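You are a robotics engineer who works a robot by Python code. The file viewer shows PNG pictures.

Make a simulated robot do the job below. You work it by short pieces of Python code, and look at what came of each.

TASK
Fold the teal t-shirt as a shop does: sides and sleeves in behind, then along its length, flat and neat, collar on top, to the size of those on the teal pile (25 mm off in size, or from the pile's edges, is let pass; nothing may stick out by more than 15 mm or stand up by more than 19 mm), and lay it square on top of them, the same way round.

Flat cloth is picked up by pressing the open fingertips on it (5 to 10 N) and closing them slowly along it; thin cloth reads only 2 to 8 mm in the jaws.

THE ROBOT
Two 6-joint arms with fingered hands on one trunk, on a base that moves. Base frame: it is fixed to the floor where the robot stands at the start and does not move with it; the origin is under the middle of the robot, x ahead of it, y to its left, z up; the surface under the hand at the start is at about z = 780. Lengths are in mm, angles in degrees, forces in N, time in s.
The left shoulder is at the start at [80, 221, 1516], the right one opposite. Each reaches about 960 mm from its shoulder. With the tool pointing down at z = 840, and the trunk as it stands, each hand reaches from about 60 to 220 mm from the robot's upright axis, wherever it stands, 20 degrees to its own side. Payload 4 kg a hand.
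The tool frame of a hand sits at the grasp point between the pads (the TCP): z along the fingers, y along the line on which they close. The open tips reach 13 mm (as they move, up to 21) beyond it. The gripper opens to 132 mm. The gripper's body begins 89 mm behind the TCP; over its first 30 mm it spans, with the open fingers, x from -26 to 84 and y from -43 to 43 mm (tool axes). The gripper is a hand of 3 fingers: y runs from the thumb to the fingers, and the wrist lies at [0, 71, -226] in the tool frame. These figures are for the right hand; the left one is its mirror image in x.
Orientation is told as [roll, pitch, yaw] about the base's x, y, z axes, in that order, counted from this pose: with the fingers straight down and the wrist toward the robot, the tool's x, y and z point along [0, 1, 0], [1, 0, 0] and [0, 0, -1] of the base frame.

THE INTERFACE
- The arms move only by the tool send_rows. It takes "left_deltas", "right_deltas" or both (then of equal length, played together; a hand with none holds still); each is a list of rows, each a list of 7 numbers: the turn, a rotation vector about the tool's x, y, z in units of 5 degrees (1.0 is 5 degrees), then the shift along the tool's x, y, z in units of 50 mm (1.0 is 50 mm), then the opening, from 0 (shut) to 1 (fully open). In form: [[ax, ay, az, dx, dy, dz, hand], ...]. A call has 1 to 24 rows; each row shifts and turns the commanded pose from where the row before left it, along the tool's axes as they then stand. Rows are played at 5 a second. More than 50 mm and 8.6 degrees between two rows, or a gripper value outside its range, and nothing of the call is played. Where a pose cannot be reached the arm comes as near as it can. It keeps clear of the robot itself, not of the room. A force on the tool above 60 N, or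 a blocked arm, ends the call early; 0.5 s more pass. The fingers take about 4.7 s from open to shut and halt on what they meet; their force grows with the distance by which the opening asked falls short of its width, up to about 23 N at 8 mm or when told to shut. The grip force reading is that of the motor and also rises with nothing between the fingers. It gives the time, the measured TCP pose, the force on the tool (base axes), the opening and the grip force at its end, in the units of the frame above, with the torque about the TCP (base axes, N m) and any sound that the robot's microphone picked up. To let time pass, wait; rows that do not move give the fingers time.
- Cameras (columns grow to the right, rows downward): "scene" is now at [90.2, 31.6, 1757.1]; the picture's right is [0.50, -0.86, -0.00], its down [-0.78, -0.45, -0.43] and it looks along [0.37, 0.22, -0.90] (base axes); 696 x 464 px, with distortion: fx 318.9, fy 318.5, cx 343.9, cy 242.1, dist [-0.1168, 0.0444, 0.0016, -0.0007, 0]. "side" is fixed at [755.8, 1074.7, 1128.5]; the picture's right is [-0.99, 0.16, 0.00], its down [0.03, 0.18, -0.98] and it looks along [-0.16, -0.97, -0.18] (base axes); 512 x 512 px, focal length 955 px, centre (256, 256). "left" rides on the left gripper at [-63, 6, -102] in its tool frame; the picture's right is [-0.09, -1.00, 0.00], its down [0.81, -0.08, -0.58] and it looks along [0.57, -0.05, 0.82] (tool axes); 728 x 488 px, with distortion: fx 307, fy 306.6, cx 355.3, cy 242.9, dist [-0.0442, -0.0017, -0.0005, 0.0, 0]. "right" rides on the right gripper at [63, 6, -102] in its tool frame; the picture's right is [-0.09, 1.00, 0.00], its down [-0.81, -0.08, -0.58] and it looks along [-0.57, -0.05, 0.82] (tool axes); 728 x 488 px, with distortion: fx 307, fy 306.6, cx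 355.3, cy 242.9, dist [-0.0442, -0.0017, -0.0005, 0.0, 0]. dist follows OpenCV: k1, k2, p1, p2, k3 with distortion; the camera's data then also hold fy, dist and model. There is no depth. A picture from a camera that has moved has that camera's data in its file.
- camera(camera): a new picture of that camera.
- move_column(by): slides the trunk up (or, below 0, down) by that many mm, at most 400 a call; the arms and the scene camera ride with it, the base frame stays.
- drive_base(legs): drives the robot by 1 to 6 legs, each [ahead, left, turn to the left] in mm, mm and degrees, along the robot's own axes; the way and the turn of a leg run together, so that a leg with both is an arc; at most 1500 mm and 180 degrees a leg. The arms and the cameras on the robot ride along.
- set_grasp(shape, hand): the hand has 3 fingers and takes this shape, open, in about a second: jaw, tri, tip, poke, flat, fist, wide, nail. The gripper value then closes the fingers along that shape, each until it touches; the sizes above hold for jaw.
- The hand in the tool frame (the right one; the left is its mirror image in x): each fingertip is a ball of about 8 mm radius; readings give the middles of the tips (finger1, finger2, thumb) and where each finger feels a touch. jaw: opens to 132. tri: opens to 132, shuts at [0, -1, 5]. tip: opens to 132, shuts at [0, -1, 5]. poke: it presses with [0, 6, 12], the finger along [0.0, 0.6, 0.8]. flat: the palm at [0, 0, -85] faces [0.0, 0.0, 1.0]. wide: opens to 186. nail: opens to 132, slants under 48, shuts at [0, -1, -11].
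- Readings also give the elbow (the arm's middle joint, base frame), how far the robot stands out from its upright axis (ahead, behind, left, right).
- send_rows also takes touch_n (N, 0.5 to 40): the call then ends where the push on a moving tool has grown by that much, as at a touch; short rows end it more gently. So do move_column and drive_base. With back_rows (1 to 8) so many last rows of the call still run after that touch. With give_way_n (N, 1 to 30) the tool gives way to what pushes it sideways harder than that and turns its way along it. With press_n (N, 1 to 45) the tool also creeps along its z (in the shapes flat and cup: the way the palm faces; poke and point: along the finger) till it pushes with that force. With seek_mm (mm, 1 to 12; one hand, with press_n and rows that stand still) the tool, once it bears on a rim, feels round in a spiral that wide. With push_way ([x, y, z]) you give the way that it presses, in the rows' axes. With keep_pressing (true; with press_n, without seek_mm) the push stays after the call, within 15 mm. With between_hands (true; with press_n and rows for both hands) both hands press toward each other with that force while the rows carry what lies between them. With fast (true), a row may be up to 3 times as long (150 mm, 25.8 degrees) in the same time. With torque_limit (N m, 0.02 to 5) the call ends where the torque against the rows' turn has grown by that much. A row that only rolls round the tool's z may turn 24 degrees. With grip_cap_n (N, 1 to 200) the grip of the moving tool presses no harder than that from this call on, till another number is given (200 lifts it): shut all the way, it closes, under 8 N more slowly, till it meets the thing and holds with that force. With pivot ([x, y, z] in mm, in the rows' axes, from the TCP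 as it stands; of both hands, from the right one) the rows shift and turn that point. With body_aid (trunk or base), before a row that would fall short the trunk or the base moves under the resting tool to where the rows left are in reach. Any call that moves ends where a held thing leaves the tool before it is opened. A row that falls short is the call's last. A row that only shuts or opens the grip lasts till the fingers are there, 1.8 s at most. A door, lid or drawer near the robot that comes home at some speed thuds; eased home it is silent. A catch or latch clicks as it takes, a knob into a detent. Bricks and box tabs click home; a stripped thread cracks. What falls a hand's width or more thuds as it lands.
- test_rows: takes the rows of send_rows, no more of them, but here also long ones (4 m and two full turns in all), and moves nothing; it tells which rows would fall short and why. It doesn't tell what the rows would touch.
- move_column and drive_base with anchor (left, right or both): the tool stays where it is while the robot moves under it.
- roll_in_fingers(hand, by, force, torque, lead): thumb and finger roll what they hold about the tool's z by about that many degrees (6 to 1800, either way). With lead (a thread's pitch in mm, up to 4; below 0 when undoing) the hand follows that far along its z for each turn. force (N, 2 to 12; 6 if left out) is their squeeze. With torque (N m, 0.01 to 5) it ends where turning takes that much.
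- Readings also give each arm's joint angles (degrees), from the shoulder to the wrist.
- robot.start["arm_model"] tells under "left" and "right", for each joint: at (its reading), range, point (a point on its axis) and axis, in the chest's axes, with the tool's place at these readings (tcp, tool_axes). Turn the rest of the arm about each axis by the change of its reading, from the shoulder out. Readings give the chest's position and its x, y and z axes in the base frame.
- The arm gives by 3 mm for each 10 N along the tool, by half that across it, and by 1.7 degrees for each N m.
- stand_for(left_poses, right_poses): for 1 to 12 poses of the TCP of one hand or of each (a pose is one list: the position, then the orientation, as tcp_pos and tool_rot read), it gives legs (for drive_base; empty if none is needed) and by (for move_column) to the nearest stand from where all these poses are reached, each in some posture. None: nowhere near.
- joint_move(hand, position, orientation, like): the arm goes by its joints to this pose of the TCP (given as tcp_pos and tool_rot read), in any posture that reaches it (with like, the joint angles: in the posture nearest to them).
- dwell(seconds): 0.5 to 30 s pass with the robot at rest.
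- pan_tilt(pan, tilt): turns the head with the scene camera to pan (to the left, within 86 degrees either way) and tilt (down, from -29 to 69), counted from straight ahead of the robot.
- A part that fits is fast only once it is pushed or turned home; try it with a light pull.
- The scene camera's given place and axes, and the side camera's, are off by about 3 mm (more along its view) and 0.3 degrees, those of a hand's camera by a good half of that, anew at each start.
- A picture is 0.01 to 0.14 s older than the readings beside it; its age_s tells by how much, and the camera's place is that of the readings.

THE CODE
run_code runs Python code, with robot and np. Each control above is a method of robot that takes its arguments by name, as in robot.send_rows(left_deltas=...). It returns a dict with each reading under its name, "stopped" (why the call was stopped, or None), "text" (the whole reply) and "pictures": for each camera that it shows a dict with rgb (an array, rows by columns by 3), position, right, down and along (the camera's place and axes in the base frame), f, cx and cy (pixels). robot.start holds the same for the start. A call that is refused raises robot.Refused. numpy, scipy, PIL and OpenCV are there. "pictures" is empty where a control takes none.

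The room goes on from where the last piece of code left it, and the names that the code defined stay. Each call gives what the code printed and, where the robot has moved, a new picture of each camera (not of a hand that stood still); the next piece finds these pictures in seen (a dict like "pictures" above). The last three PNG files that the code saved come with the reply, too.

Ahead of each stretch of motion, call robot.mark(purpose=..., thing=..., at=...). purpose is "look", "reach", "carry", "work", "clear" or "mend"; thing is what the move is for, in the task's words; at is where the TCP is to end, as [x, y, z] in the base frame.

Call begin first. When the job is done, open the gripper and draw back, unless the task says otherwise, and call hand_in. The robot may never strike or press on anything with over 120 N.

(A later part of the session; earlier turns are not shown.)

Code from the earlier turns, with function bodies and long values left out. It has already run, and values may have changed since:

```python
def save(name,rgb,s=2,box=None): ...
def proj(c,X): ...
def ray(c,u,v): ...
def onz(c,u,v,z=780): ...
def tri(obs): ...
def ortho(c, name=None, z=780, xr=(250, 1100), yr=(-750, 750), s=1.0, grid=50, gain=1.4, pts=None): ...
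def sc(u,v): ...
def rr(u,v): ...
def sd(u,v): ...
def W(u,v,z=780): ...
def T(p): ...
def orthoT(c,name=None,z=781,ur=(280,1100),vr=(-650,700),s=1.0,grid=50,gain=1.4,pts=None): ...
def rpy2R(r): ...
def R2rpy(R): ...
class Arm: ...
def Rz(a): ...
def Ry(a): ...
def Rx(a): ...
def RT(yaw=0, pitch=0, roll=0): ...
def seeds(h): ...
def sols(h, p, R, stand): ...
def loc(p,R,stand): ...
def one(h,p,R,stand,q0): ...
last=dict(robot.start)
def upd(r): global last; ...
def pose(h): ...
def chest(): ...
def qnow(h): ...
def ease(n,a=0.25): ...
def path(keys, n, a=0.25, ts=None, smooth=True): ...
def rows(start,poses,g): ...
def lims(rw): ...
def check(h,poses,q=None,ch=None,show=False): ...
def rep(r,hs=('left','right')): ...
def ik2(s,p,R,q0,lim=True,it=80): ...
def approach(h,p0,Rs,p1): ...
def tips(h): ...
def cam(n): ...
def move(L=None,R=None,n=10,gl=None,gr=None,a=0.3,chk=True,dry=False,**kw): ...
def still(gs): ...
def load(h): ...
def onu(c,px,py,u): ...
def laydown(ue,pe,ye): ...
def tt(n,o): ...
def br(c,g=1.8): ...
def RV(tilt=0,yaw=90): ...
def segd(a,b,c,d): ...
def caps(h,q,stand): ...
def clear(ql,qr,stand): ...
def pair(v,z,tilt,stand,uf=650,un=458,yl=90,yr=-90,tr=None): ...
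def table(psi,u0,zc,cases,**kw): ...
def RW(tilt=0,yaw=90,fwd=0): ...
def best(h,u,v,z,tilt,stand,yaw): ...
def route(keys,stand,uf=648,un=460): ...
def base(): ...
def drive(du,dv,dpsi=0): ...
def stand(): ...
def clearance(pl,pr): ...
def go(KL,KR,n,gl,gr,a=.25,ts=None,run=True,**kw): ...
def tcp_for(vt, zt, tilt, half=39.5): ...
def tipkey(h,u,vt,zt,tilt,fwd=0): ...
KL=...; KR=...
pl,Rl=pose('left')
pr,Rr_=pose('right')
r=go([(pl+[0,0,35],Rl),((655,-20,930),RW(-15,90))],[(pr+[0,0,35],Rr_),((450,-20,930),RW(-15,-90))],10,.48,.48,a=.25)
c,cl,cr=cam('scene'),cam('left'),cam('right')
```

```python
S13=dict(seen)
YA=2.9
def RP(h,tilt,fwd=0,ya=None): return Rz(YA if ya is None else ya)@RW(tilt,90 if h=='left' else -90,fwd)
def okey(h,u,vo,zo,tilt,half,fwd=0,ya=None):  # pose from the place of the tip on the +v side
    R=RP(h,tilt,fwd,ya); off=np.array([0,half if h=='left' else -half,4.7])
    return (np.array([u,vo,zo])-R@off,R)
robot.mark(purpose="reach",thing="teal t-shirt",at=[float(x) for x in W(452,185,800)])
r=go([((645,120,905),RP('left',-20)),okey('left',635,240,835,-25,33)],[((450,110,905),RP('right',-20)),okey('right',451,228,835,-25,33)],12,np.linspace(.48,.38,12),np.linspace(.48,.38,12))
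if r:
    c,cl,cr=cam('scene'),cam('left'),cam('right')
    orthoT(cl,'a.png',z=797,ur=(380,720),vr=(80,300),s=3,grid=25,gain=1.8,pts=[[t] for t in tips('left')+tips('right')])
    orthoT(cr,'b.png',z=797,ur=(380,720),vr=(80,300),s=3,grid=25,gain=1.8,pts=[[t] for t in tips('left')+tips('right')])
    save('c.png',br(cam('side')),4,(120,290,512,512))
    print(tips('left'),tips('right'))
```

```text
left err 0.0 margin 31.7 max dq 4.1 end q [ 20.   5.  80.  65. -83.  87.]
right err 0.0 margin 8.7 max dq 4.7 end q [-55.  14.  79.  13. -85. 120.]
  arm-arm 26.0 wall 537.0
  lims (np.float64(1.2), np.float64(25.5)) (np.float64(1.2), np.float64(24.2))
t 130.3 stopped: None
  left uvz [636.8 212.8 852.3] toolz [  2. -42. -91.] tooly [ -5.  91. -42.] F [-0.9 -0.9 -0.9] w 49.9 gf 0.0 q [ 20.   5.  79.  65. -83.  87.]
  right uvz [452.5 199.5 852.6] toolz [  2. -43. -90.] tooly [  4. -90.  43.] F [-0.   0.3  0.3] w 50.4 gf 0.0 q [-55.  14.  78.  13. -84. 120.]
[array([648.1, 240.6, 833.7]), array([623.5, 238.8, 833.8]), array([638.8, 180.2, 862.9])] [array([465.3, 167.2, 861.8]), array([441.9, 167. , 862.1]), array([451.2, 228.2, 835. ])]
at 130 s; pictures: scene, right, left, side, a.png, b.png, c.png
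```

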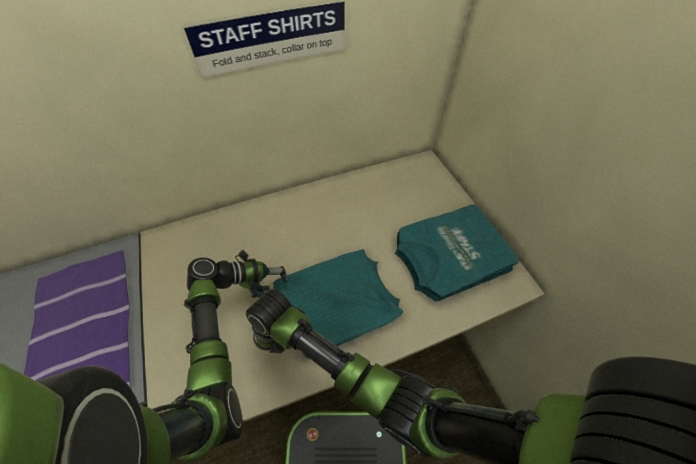

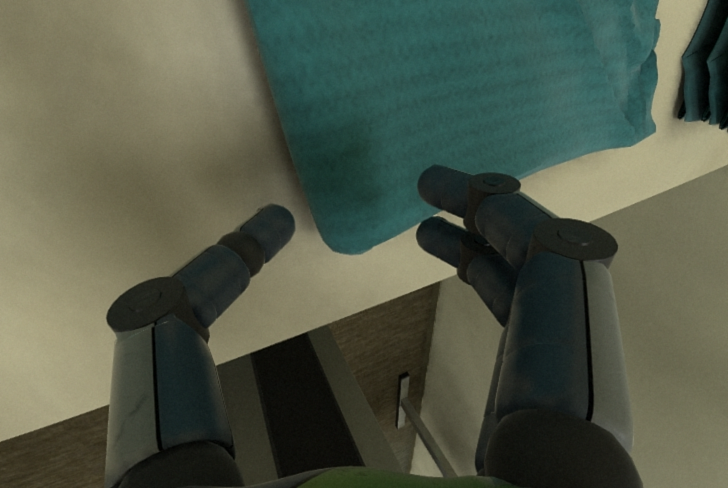

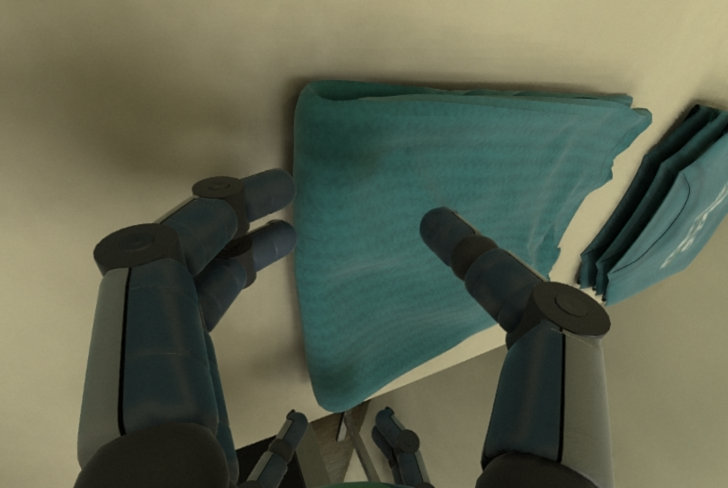

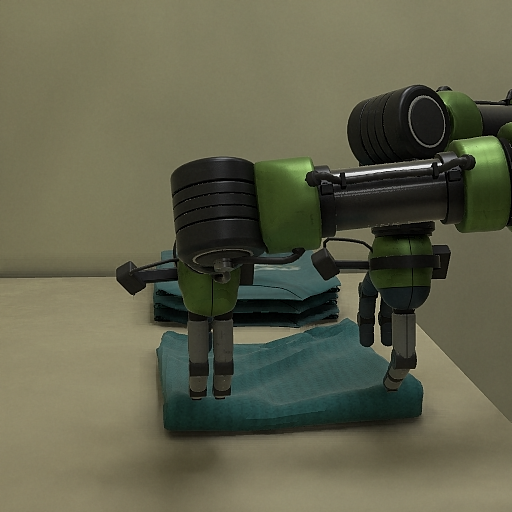

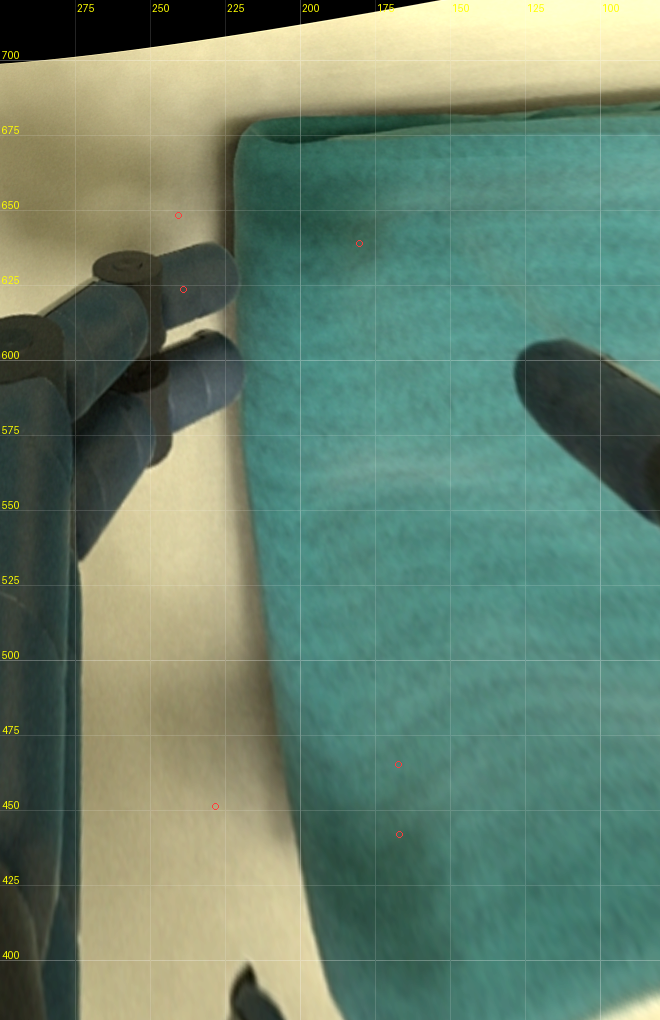

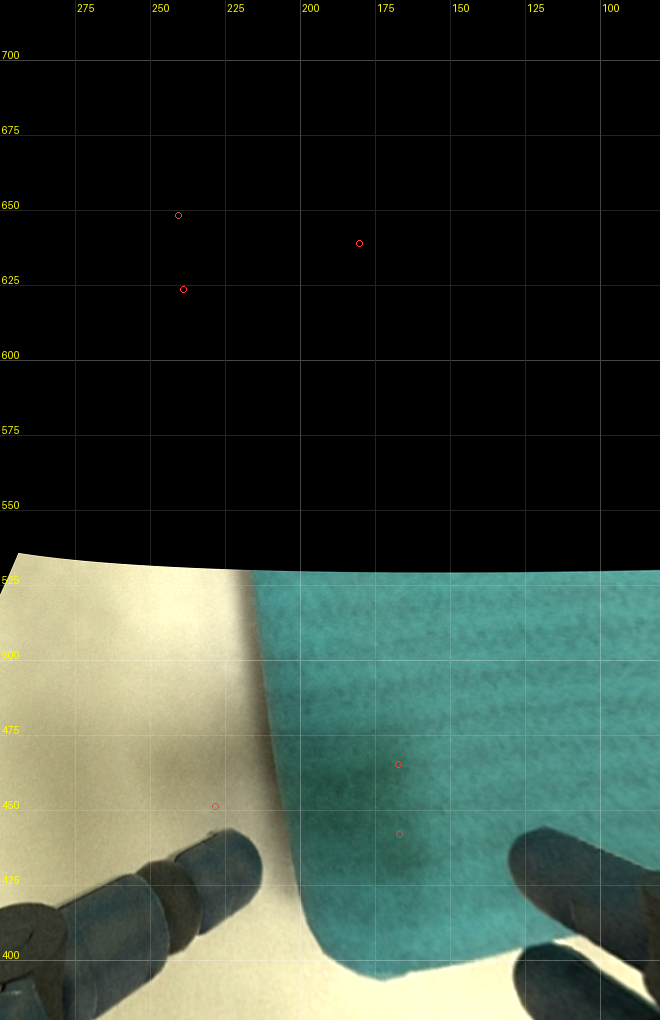

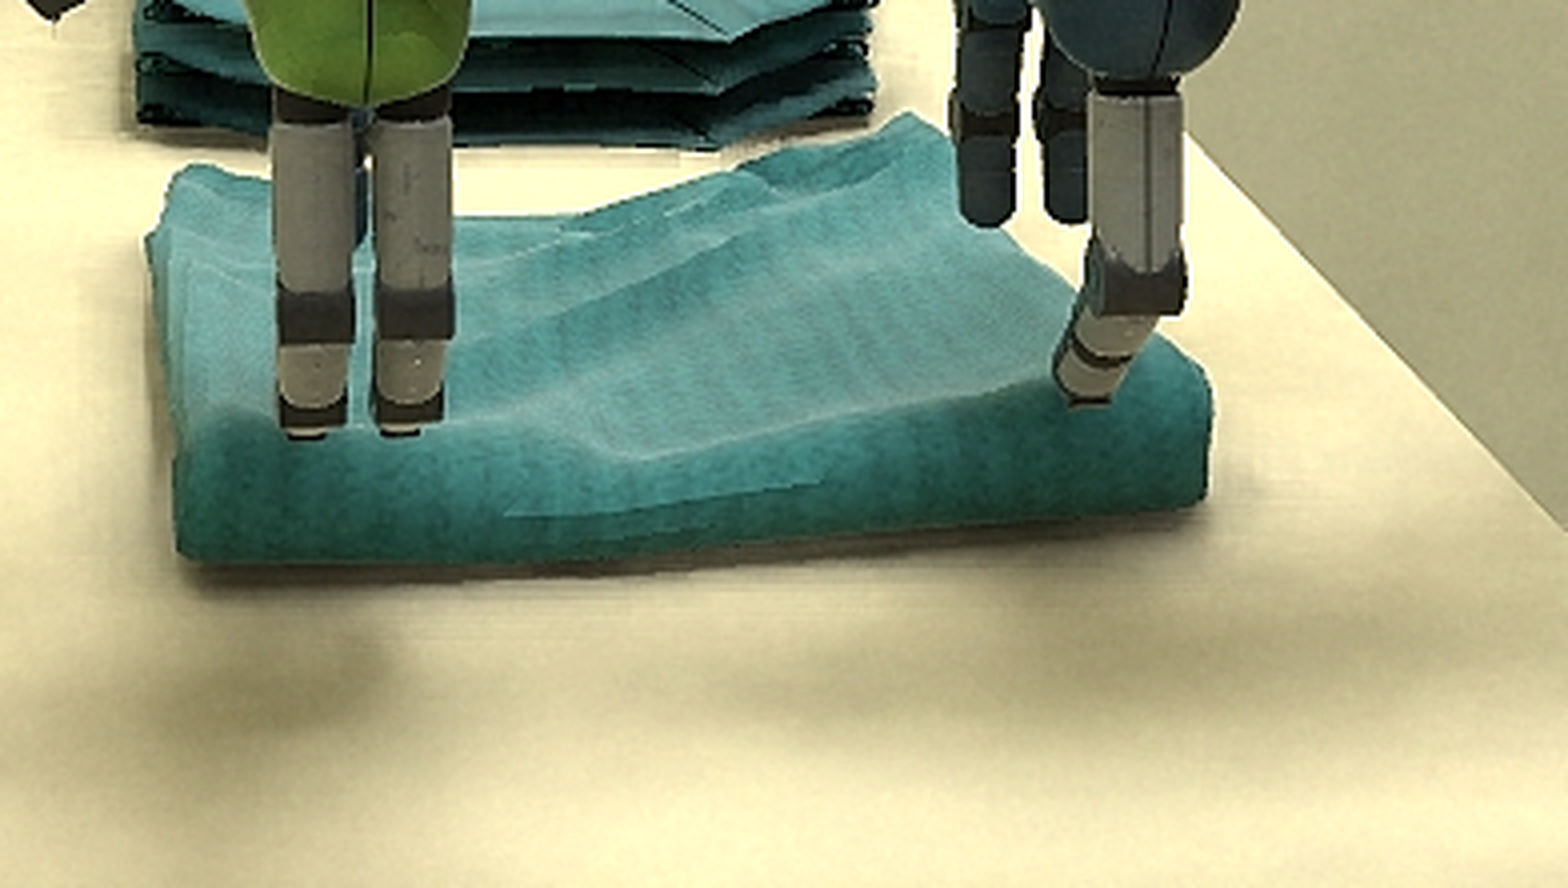

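```python
def oi(h,u,O,I):
    O=np.array(O,float);I=np.array(I,float);d=O-I;gap=np.linalg.norm(d);tilt=np.degrees(np.arctan2(d[1],d[0]))
    return okey(h,u,O[0],O[1],tilt,gap/2),gap
SC={'left':dict(u=635.5,O0=(237,791),I0=(178,819),O1=(208,790.5),I1=(187,803)),'right':dict(u=451.5,O0=(221,791),I0=(160,822),O1=(192,790.5),I1=(171,803))}
k0={h:oi(h,s['u'],s['O0'],s['I0']) for h,s in SC.items()}
r=go([k0['left'][0]],[k0['right'][0]],6,(k0['left'][1]-16)/132,(k0['right'][1]-16)/132,a=.3)
print(tips('left'),tips('right'))
save('c.png',br(cam('side')),4,(120,290,512,512))
```

```text
left err 0.0 margin 32.0 max dq 2.2 end q [ 19.   7.  69.  67. -80.  80.]
right err 0.0 margin 30.7 max dq 1.8 end q [-55.  15.  70.  12. -78. 118.]
  arm-arm 22.0 wall 547.0
  lims (np.float64(0.1), np.float64(9.2)) (np.float64(0.4), np.float64(9.0))
t 131.9 stopped: None
  left uvz [636.8 208.7 809.6] toolz [  2. -43. -90.] tooly [ -4.  90. -43.] F [-0.9 -0.1 -0.7] w 49.9 gf 0.1 q [ 19.   7.  69.  67. -79.  79.]
  right uvz [452.9 192.8 810.6] toolz [  2. -45. -89.] tooly [  5. -89.  45.] F [-0.1  0.4  0.5] w 52.3 gf 0.2 q [-55.  15.  70.  12. -78. 118.]
[array([648.2, 236.4, 791. ]), array([623.6, 234.6, 790.9]), array([638.6, 176.2, 820.3])] [array([466., 161., 822.]), array([442.7, 159.6, 821.9]), array([451.7, 222.8, 791.2])]
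at 132 s; pictures: scene, right, left, side, c.png
```

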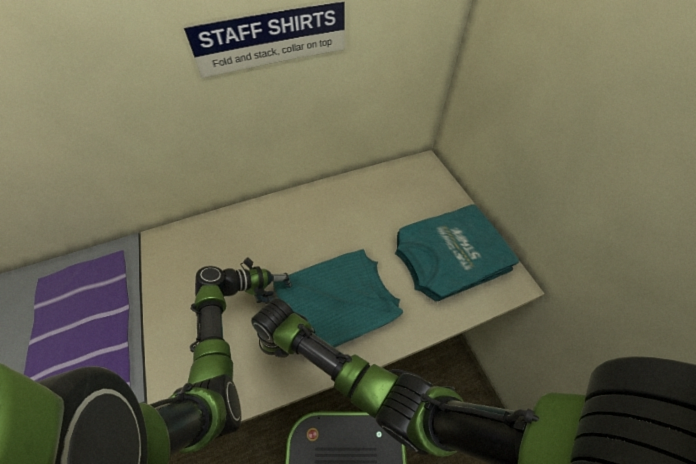

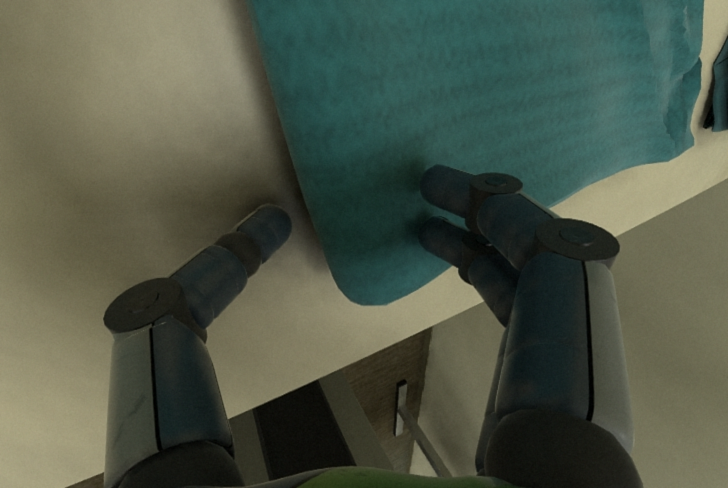

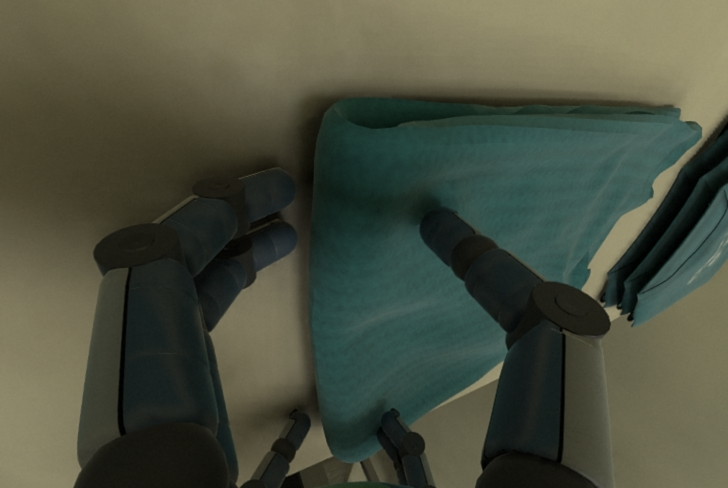

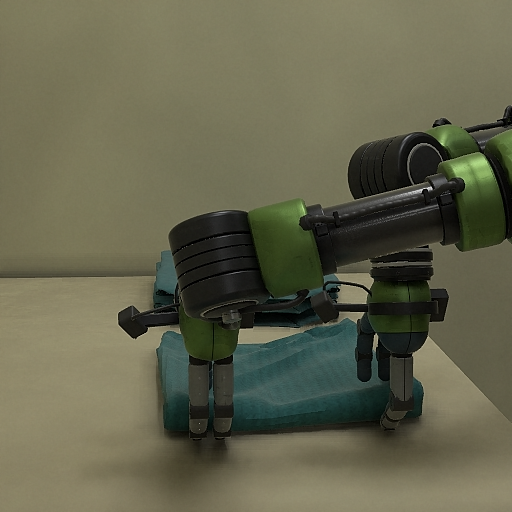

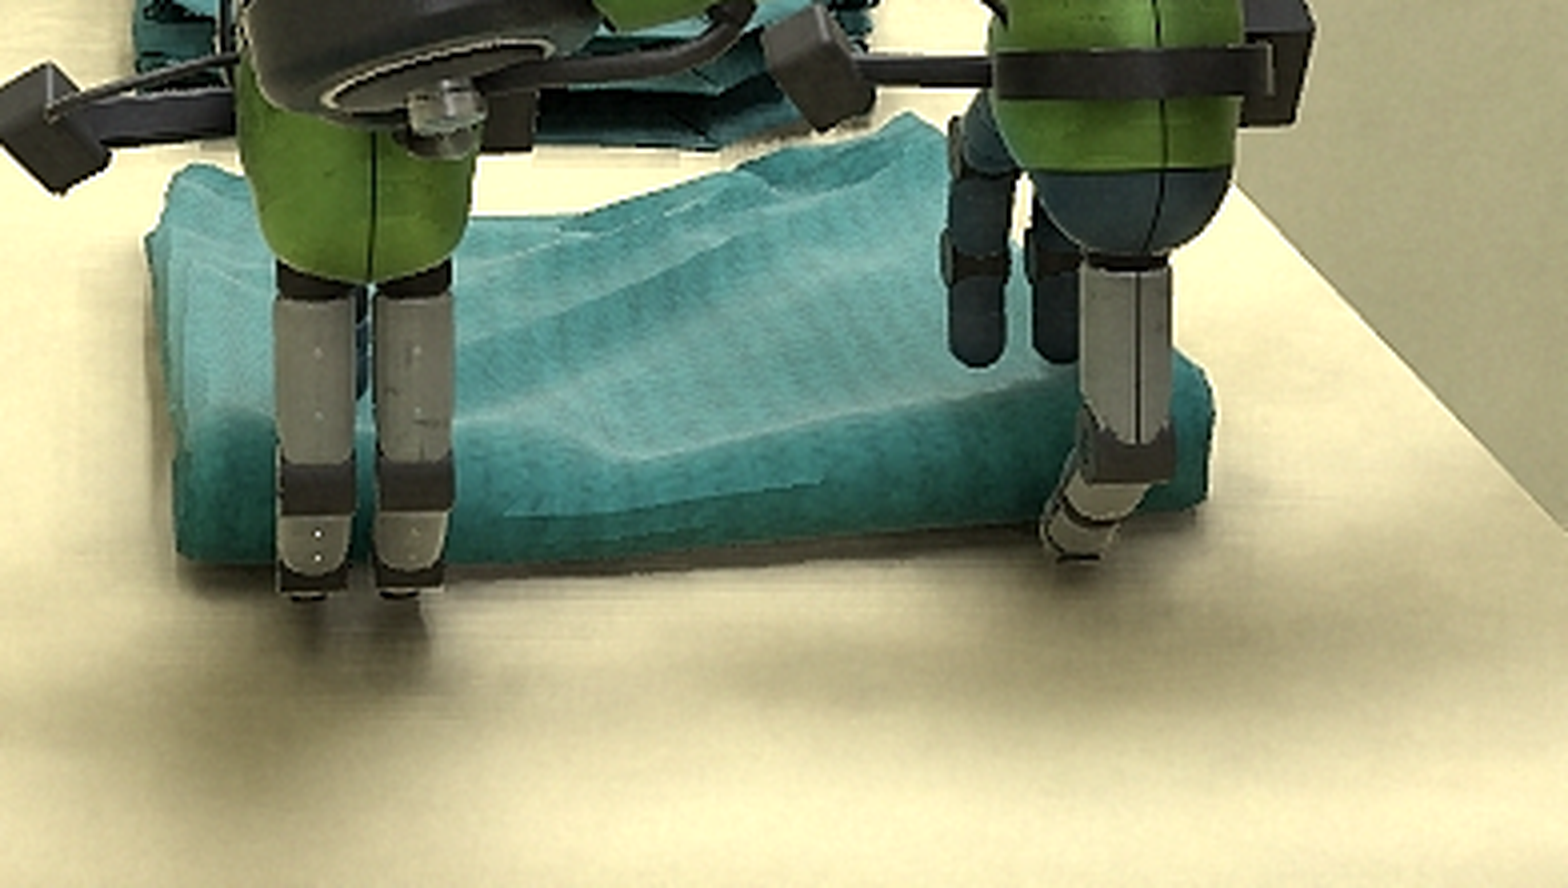

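```python
robot.mark(purpose="carry",thing="teal t-shirt",at=[float(x) for x in W(473,-535,860)])
N=14; args={}; PP={}
for h,s in SC.items():
    ps=[];gs=[]
    for k in range(1,N+1):
        t=k/N; O=np.array(s['O0'])+(np.array(s['O1'])-s['O0'])*t
        I=np.array(s['I0'])+(np.array(s['I1'])-s['I0'])*np.array([t**1.3,t**0.75])
        key,gap=oi(h,s['u'],O,I); ps.append(key); gs.append((gap-16)/132)
    g0=(k0[h][1]-16)/132
    gs=[g0]+gs[:-1]+[0.04,0,0,0]; ps+= [ps[-1]]*4
    check(h,ps); args[h+'_deltas']=rows(pose(h),ps,gs); PP[h]=ps
clearance(PP['left'],PP['right'])
t=robot.test_rows(**args)['text'];print(t[:300])
if t.startswith('every row'):
    r=rep(robot.send_rows(**args)); print(tips('left'),tips('right'))
    save('a.png',br(cam('left'),2.0),3,(180,40,600,488))
    save('b.png',br(cam('right'),2.2),3,(150,0,550,380))
    save('c.png',br(cam('side')),4,(120,290,512,512))
```

```text
left err 0.0 margin 35.0 max dq 1.6 end q [ 20.   8.  63.  73. -80.  74.]
right err 0.0 margin 37.2 max dq 1.4 end q [-56.  16.  66.   8. -77. 119.]
  arm-arm 19.0 wall 547.0
every row is in reach
left fingertips at the last pose, as now bent (base frame): [[664.0, 169.0, 780.0], [640.0, 170.0, 780.0], [650.0, 112.0, 815.0]]
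right fingertips at the last pose, as now bent (base frame): [[477.0, 111.0, 814.0], [453.0, 112.0, 814.0], [467.0, 171.0, 779.0]]
t 135.9 stopped: None
  left uvz [636.  200.4 801.4] toolz [  2. -51. -86.] tooly [ -5.  86. -52.] F [-0.8  0.2 -0.1] w 12.2 gf 22.5 q [ 20.   9.  63.  73. -80.  74.]
  right uvz [452.2 184.5 801.8] toolz [  3. -51. -86.] tooly [  4. -86.  51.] F [0.7 0.6 3.5] w 13.4 gf 23.1 q [-56.  16.  66.   8. -77. 120.]
[array([647.4, 209. , 791.6]), array([623.5, 207. , 792.9]), array([636.1, 190.8, 804.8])] [array([465.3, 172.9, 804. ]), array([441.5, 170.2, 805.5]), array([452.2, 191.2, 798.2])]
at 136 s; pictures: scene, right, left, side, a.png, b.png, c.png
```

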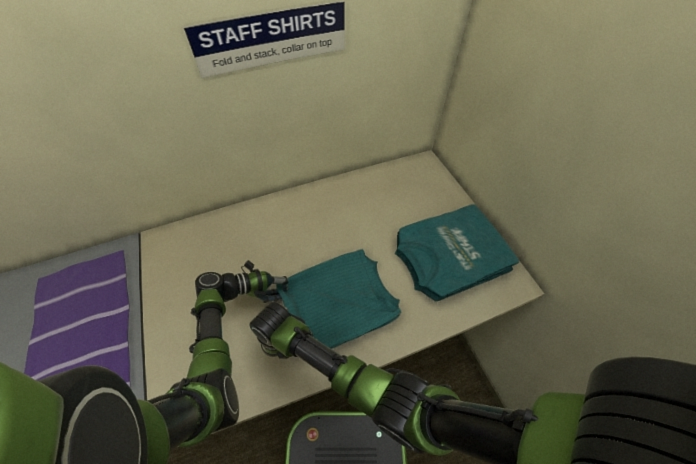

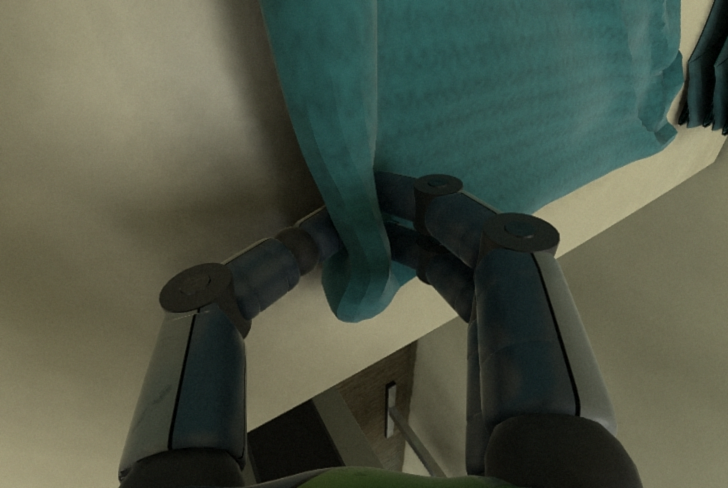

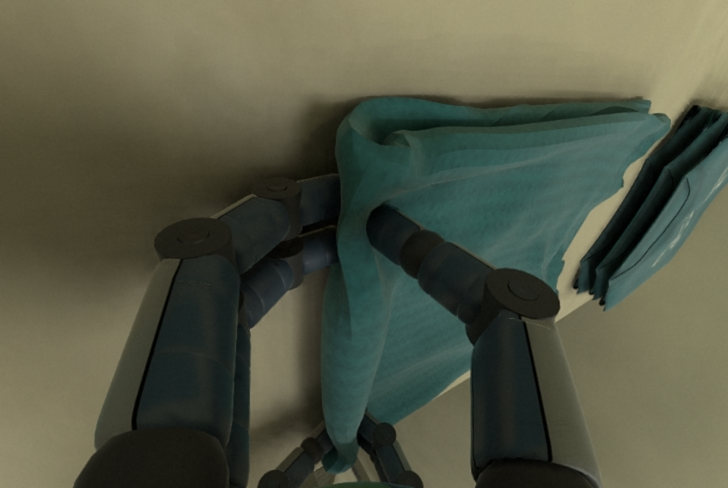

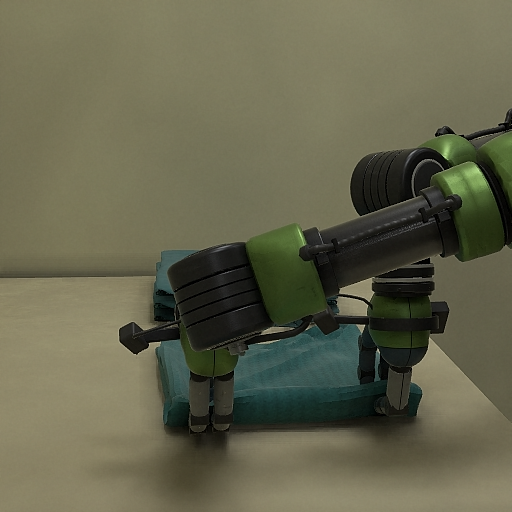

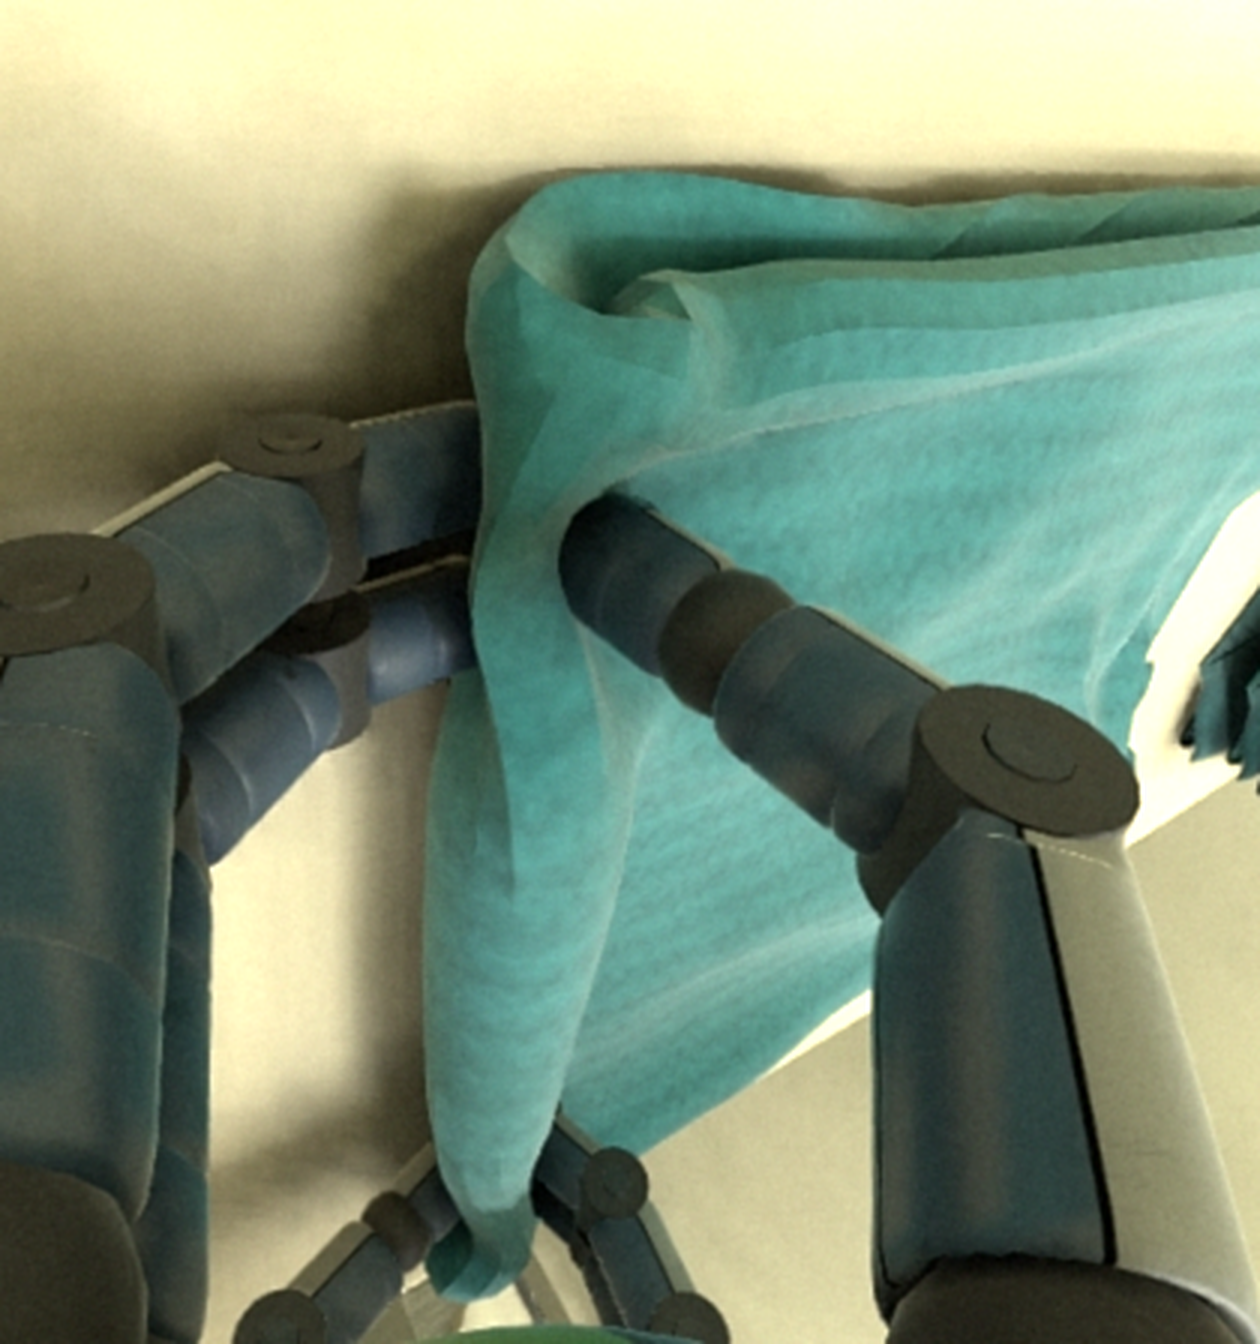

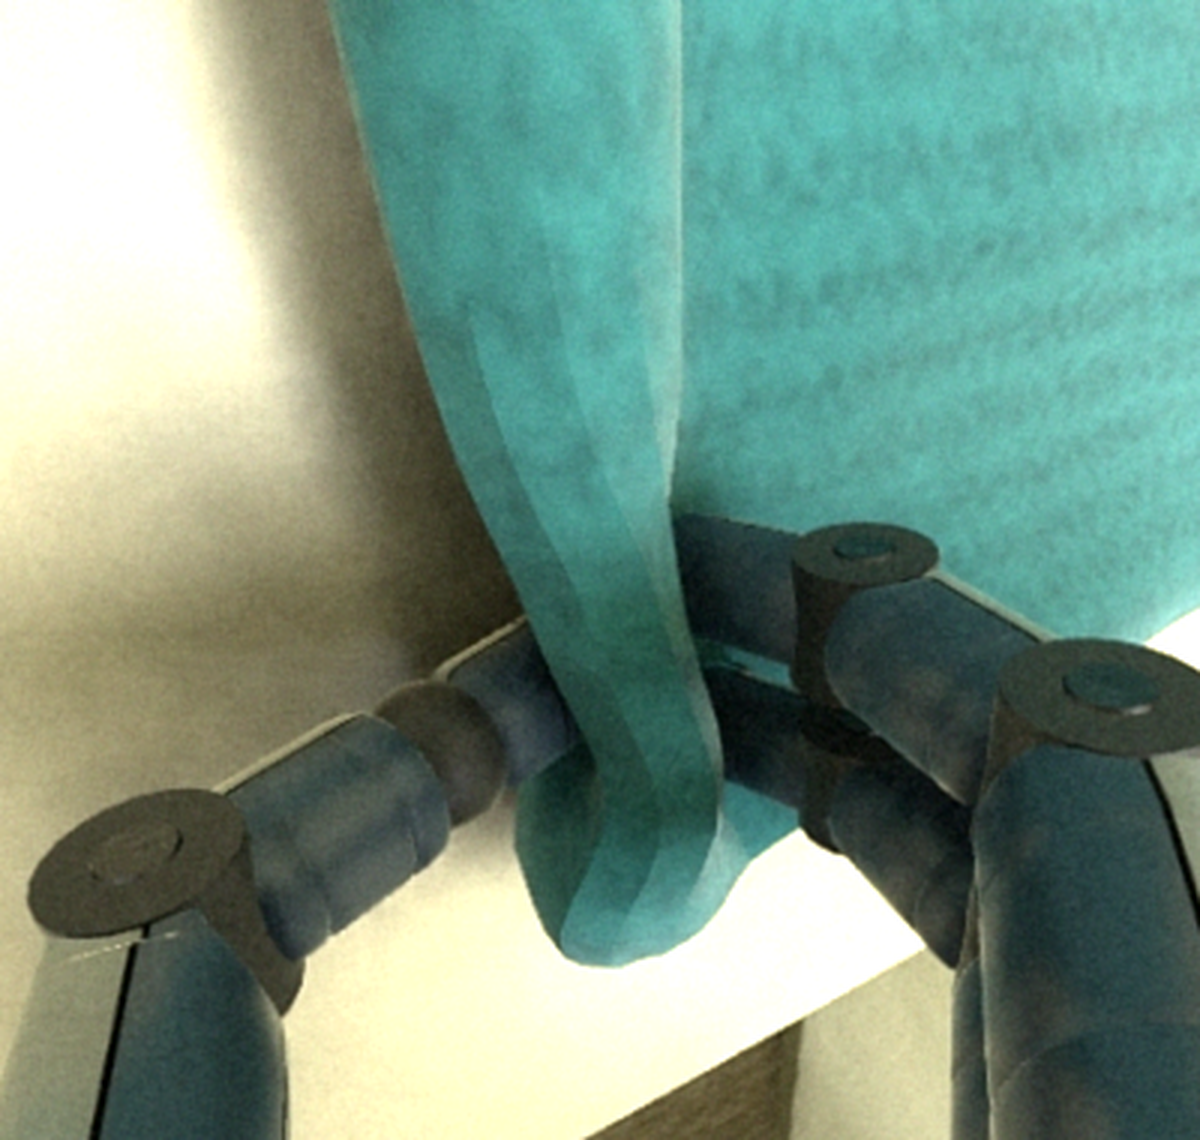

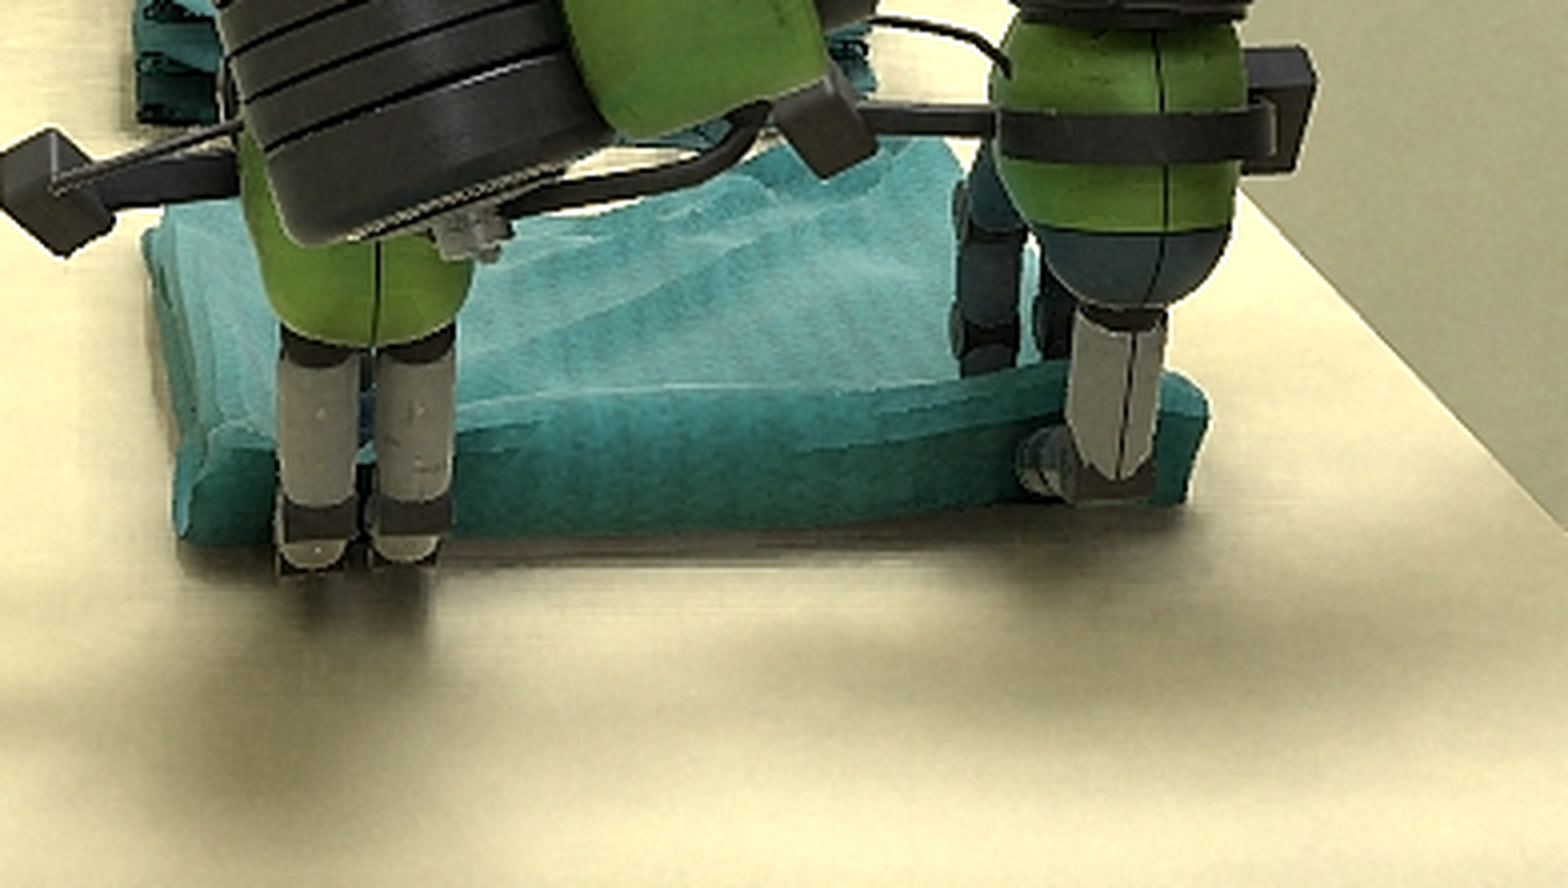

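```python
import inspect
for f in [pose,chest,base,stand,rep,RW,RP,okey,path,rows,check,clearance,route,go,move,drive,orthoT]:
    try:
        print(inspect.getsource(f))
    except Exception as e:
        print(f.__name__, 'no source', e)
print(last.keys())
print(last['text'])
c=cam('scene'); save('a.png',br(c),2,None)
```

```text
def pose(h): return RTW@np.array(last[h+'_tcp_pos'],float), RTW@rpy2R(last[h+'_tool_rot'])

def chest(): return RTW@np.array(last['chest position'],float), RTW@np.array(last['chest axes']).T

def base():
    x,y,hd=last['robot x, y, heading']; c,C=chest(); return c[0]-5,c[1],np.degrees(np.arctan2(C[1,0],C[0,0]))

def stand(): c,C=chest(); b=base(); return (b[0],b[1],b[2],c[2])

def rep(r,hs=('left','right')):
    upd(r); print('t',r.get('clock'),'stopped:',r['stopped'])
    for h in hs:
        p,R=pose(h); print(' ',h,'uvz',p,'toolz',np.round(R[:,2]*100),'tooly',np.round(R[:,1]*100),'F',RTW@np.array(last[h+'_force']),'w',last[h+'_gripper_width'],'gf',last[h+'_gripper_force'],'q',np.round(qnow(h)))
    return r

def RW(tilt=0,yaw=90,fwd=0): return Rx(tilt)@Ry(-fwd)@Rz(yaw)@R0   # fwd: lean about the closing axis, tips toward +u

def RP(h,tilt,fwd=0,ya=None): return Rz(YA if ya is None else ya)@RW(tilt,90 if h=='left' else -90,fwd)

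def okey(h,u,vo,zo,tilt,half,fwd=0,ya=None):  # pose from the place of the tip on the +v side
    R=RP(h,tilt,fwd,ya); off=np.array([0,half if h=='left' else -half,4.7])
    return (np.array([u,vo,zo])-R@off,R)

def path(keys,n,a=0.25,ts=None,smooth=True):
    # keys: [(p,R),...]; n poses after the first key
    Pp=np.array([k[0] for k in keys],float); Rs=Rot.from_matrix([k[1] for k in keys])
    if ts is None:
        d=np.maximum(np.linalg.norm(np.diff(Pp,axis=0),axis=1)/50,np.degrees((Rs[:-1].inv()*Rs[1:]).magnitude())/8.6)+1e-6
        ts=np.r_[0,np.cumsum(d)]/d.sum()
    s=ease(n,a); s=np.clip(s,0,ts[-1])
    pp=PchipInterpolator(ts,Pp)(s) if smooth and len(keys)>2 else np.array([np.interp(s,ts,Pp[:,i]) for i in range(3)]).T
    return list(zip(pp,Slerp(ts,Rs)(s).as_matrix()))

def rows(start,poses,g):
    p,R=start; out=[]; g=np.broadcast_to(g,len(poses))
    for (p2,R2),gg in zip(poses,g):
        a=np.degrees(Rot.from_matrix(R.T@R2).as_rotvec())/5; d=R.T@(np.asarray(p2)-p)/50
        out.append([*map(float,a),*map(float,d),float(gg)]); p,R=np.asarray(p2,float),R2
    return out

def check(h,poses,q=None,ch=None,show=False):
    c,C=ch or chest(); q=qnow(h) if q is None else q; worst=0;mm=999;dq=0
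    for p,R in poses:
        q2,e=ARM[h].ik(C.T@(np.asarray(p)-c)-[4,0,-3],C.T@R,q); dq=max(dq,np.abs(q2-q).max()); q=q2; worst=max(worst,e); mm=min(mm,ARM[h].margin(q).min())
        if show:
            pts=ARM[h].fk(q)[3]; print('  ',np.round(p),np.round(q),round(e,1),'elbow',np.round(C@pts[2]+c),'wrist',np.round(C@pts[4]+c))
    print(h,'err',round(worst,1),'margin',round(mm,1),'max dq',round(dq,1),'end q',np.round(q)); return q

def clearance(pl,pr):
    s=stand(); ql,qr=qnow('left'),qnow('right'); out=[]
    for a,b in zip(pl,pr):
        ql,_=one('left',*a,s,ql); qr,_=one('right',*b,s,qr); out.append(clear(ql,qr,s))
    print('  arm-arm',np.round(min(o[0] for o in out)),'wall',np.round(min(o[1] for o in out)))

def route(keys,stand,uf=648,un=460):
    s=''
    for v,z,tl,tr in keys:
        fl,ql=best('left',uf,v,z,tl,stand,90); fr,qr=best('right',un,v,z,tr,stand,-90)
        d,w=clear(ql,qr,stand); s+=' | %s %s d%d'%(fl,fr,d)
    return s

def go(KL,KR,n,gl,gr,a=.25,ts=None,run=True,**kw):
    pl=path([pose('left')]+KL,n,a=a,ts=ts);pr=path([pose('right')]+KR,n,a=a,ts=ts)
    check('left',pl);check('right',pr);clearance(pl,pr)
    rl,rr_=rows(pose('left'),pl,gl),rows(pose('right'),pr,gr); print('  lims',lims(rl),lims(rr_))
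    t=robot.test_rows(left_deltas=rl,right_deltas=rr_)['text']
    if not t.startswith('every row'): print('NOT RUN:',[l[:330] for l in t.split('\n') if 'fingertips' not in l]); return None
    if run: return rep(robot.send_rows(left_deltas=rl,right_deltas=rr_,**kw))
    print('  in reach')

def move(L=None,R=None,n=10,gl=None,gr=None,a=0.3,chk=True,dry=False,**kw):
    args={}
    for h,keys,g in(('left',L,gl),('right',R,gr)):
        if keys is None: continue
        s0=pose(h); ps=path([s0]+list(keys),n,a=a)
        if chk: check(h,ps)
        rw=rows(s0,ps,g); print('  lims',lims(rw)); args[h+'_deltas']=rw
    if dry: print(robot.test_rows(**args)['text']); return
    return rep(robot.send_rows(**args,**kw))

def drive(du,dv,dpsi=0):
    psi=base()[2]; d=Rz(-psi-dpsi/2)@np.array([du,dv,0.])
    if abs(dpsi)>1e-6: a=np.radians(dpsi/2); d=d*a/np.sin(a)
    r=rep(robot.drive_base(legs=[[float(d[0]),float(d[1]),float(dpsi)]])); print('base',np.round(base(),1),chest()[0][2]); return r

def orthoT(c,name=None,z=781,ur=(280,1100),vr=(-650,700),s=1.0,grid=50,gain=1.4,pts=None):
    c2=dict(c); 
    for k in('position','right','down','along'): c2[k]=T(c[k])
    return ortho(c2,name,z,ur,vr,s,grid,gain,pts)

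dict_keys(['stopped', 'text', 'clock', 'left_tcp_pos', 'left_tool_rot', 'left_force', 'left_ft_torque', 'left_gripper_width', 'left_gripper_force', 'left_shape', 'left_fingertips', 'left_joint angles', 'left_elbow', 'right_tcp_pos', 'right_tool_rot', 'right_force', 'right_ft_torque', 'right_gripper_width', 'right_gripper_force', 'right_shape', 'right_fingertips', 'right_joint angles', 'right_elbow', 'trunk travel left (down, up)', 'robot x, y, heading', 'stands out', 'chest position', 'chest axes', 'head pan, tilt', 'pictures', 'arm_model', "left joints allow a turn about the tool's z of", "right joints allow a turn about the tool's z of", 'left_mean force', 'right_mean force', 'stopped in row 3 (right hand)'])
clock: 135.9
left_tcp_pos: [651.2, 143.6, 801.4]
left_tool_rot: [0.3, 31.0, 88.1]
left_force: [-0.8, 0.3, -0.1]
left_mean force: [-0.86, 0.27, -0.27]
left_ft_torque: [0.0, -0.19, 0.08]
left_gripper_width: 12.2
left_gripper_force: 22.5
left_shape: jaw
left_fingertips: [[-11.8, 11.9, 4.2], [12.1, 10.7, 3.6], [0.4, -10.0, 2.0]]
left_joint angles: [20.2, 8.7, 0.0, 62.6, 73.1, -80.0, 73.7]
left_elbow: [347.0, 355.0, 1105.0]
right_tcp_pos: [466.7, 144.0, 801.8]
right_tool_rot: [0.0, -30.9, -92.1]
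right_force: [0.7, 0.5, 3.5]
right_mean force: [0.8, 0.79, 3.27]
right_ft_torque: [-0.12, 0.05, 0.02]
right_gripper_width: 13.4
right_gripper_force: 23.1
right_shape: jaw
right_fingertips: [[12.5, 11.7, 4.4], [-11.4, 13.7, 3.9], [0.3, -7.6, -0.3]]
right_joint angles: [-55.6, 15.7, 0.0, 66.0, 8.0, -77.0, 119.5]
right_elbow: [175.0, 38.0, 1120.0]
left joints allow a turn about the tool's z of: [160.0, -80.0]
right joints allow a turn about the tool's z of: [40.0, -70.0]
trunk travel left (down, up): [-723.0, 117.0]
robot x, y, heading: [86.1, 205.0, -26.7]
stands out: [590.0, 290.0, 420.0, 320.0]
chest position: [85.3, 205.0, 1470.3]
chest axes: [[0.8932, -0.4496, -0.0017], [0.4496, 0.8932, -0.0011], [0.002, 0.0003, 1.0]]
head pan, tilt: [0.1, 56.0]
at 136 s; pictures: a.png
```

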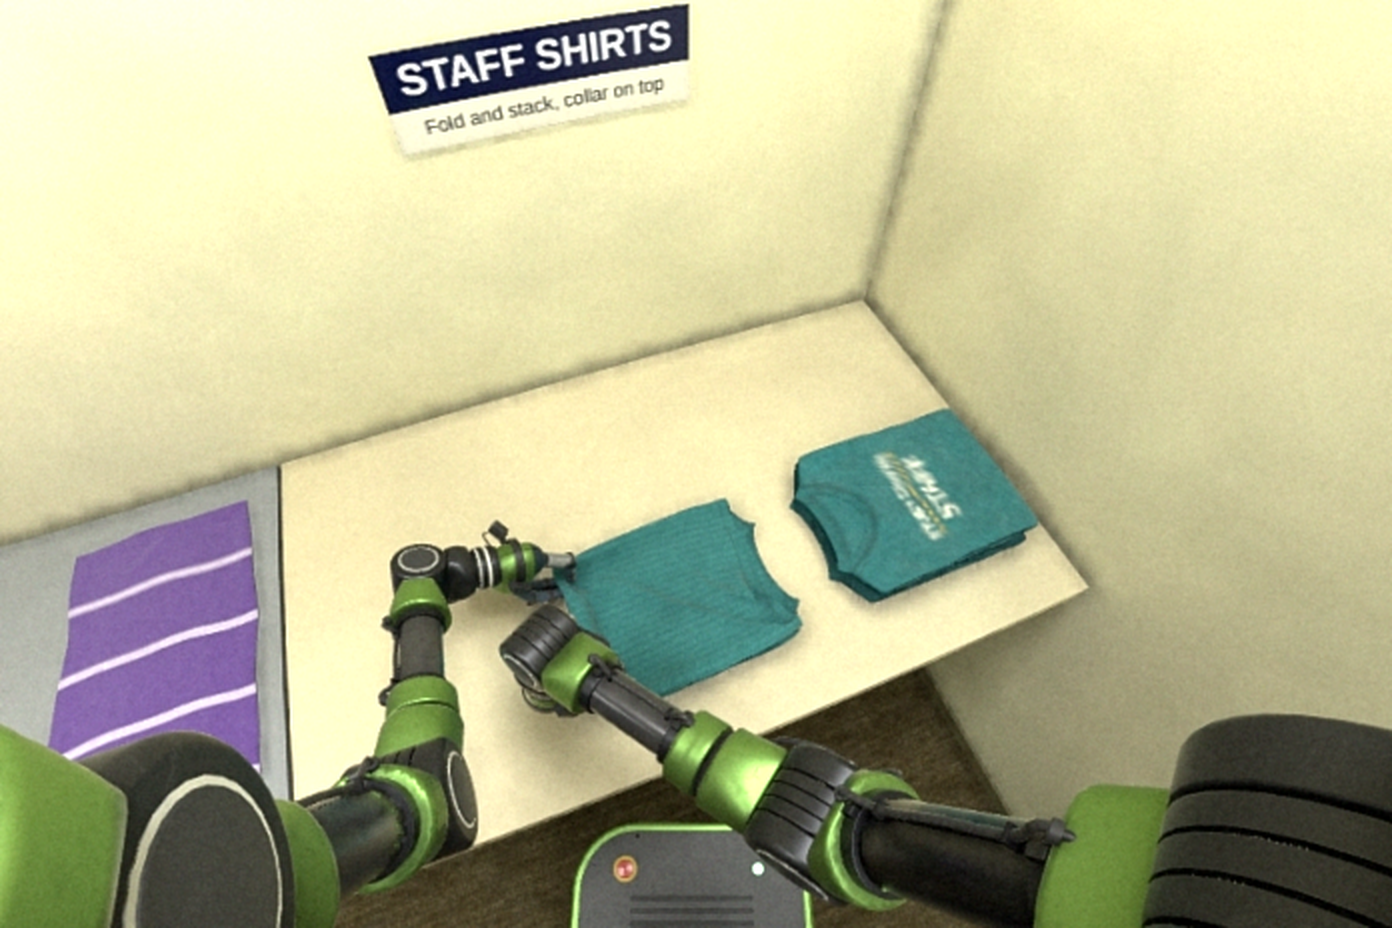

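```python
save('a.png',br(cam('left')),1.6,None);save('b.png',br(cam('right')),1.6,None)
save('c.png',br(cam('side')),2.5,(0,150,512,512))
print(pose('left'),pose('right'),stand())
```

```text
(array([636. , 200.4, 801.4]), array([[-1. , -0. ,  0. ],
       [-0.1,  0.9, -0.5],
       [ 0. , -0.5, -0.9]])) (array([452.2, 184.5, 801.8]), array([[ 1. ,  0. ,  0. ],
       [ 0.1, -0.9, -0.5],
       [ 0. ,  0.5, -0.9]])) (np.float64(61.92375173561115), np.float64(211.71278056279522), np.float64(-21.668796191377037), np.float64(1470.3))
at 136 s; pictures: a.png, b.png, c.png
```

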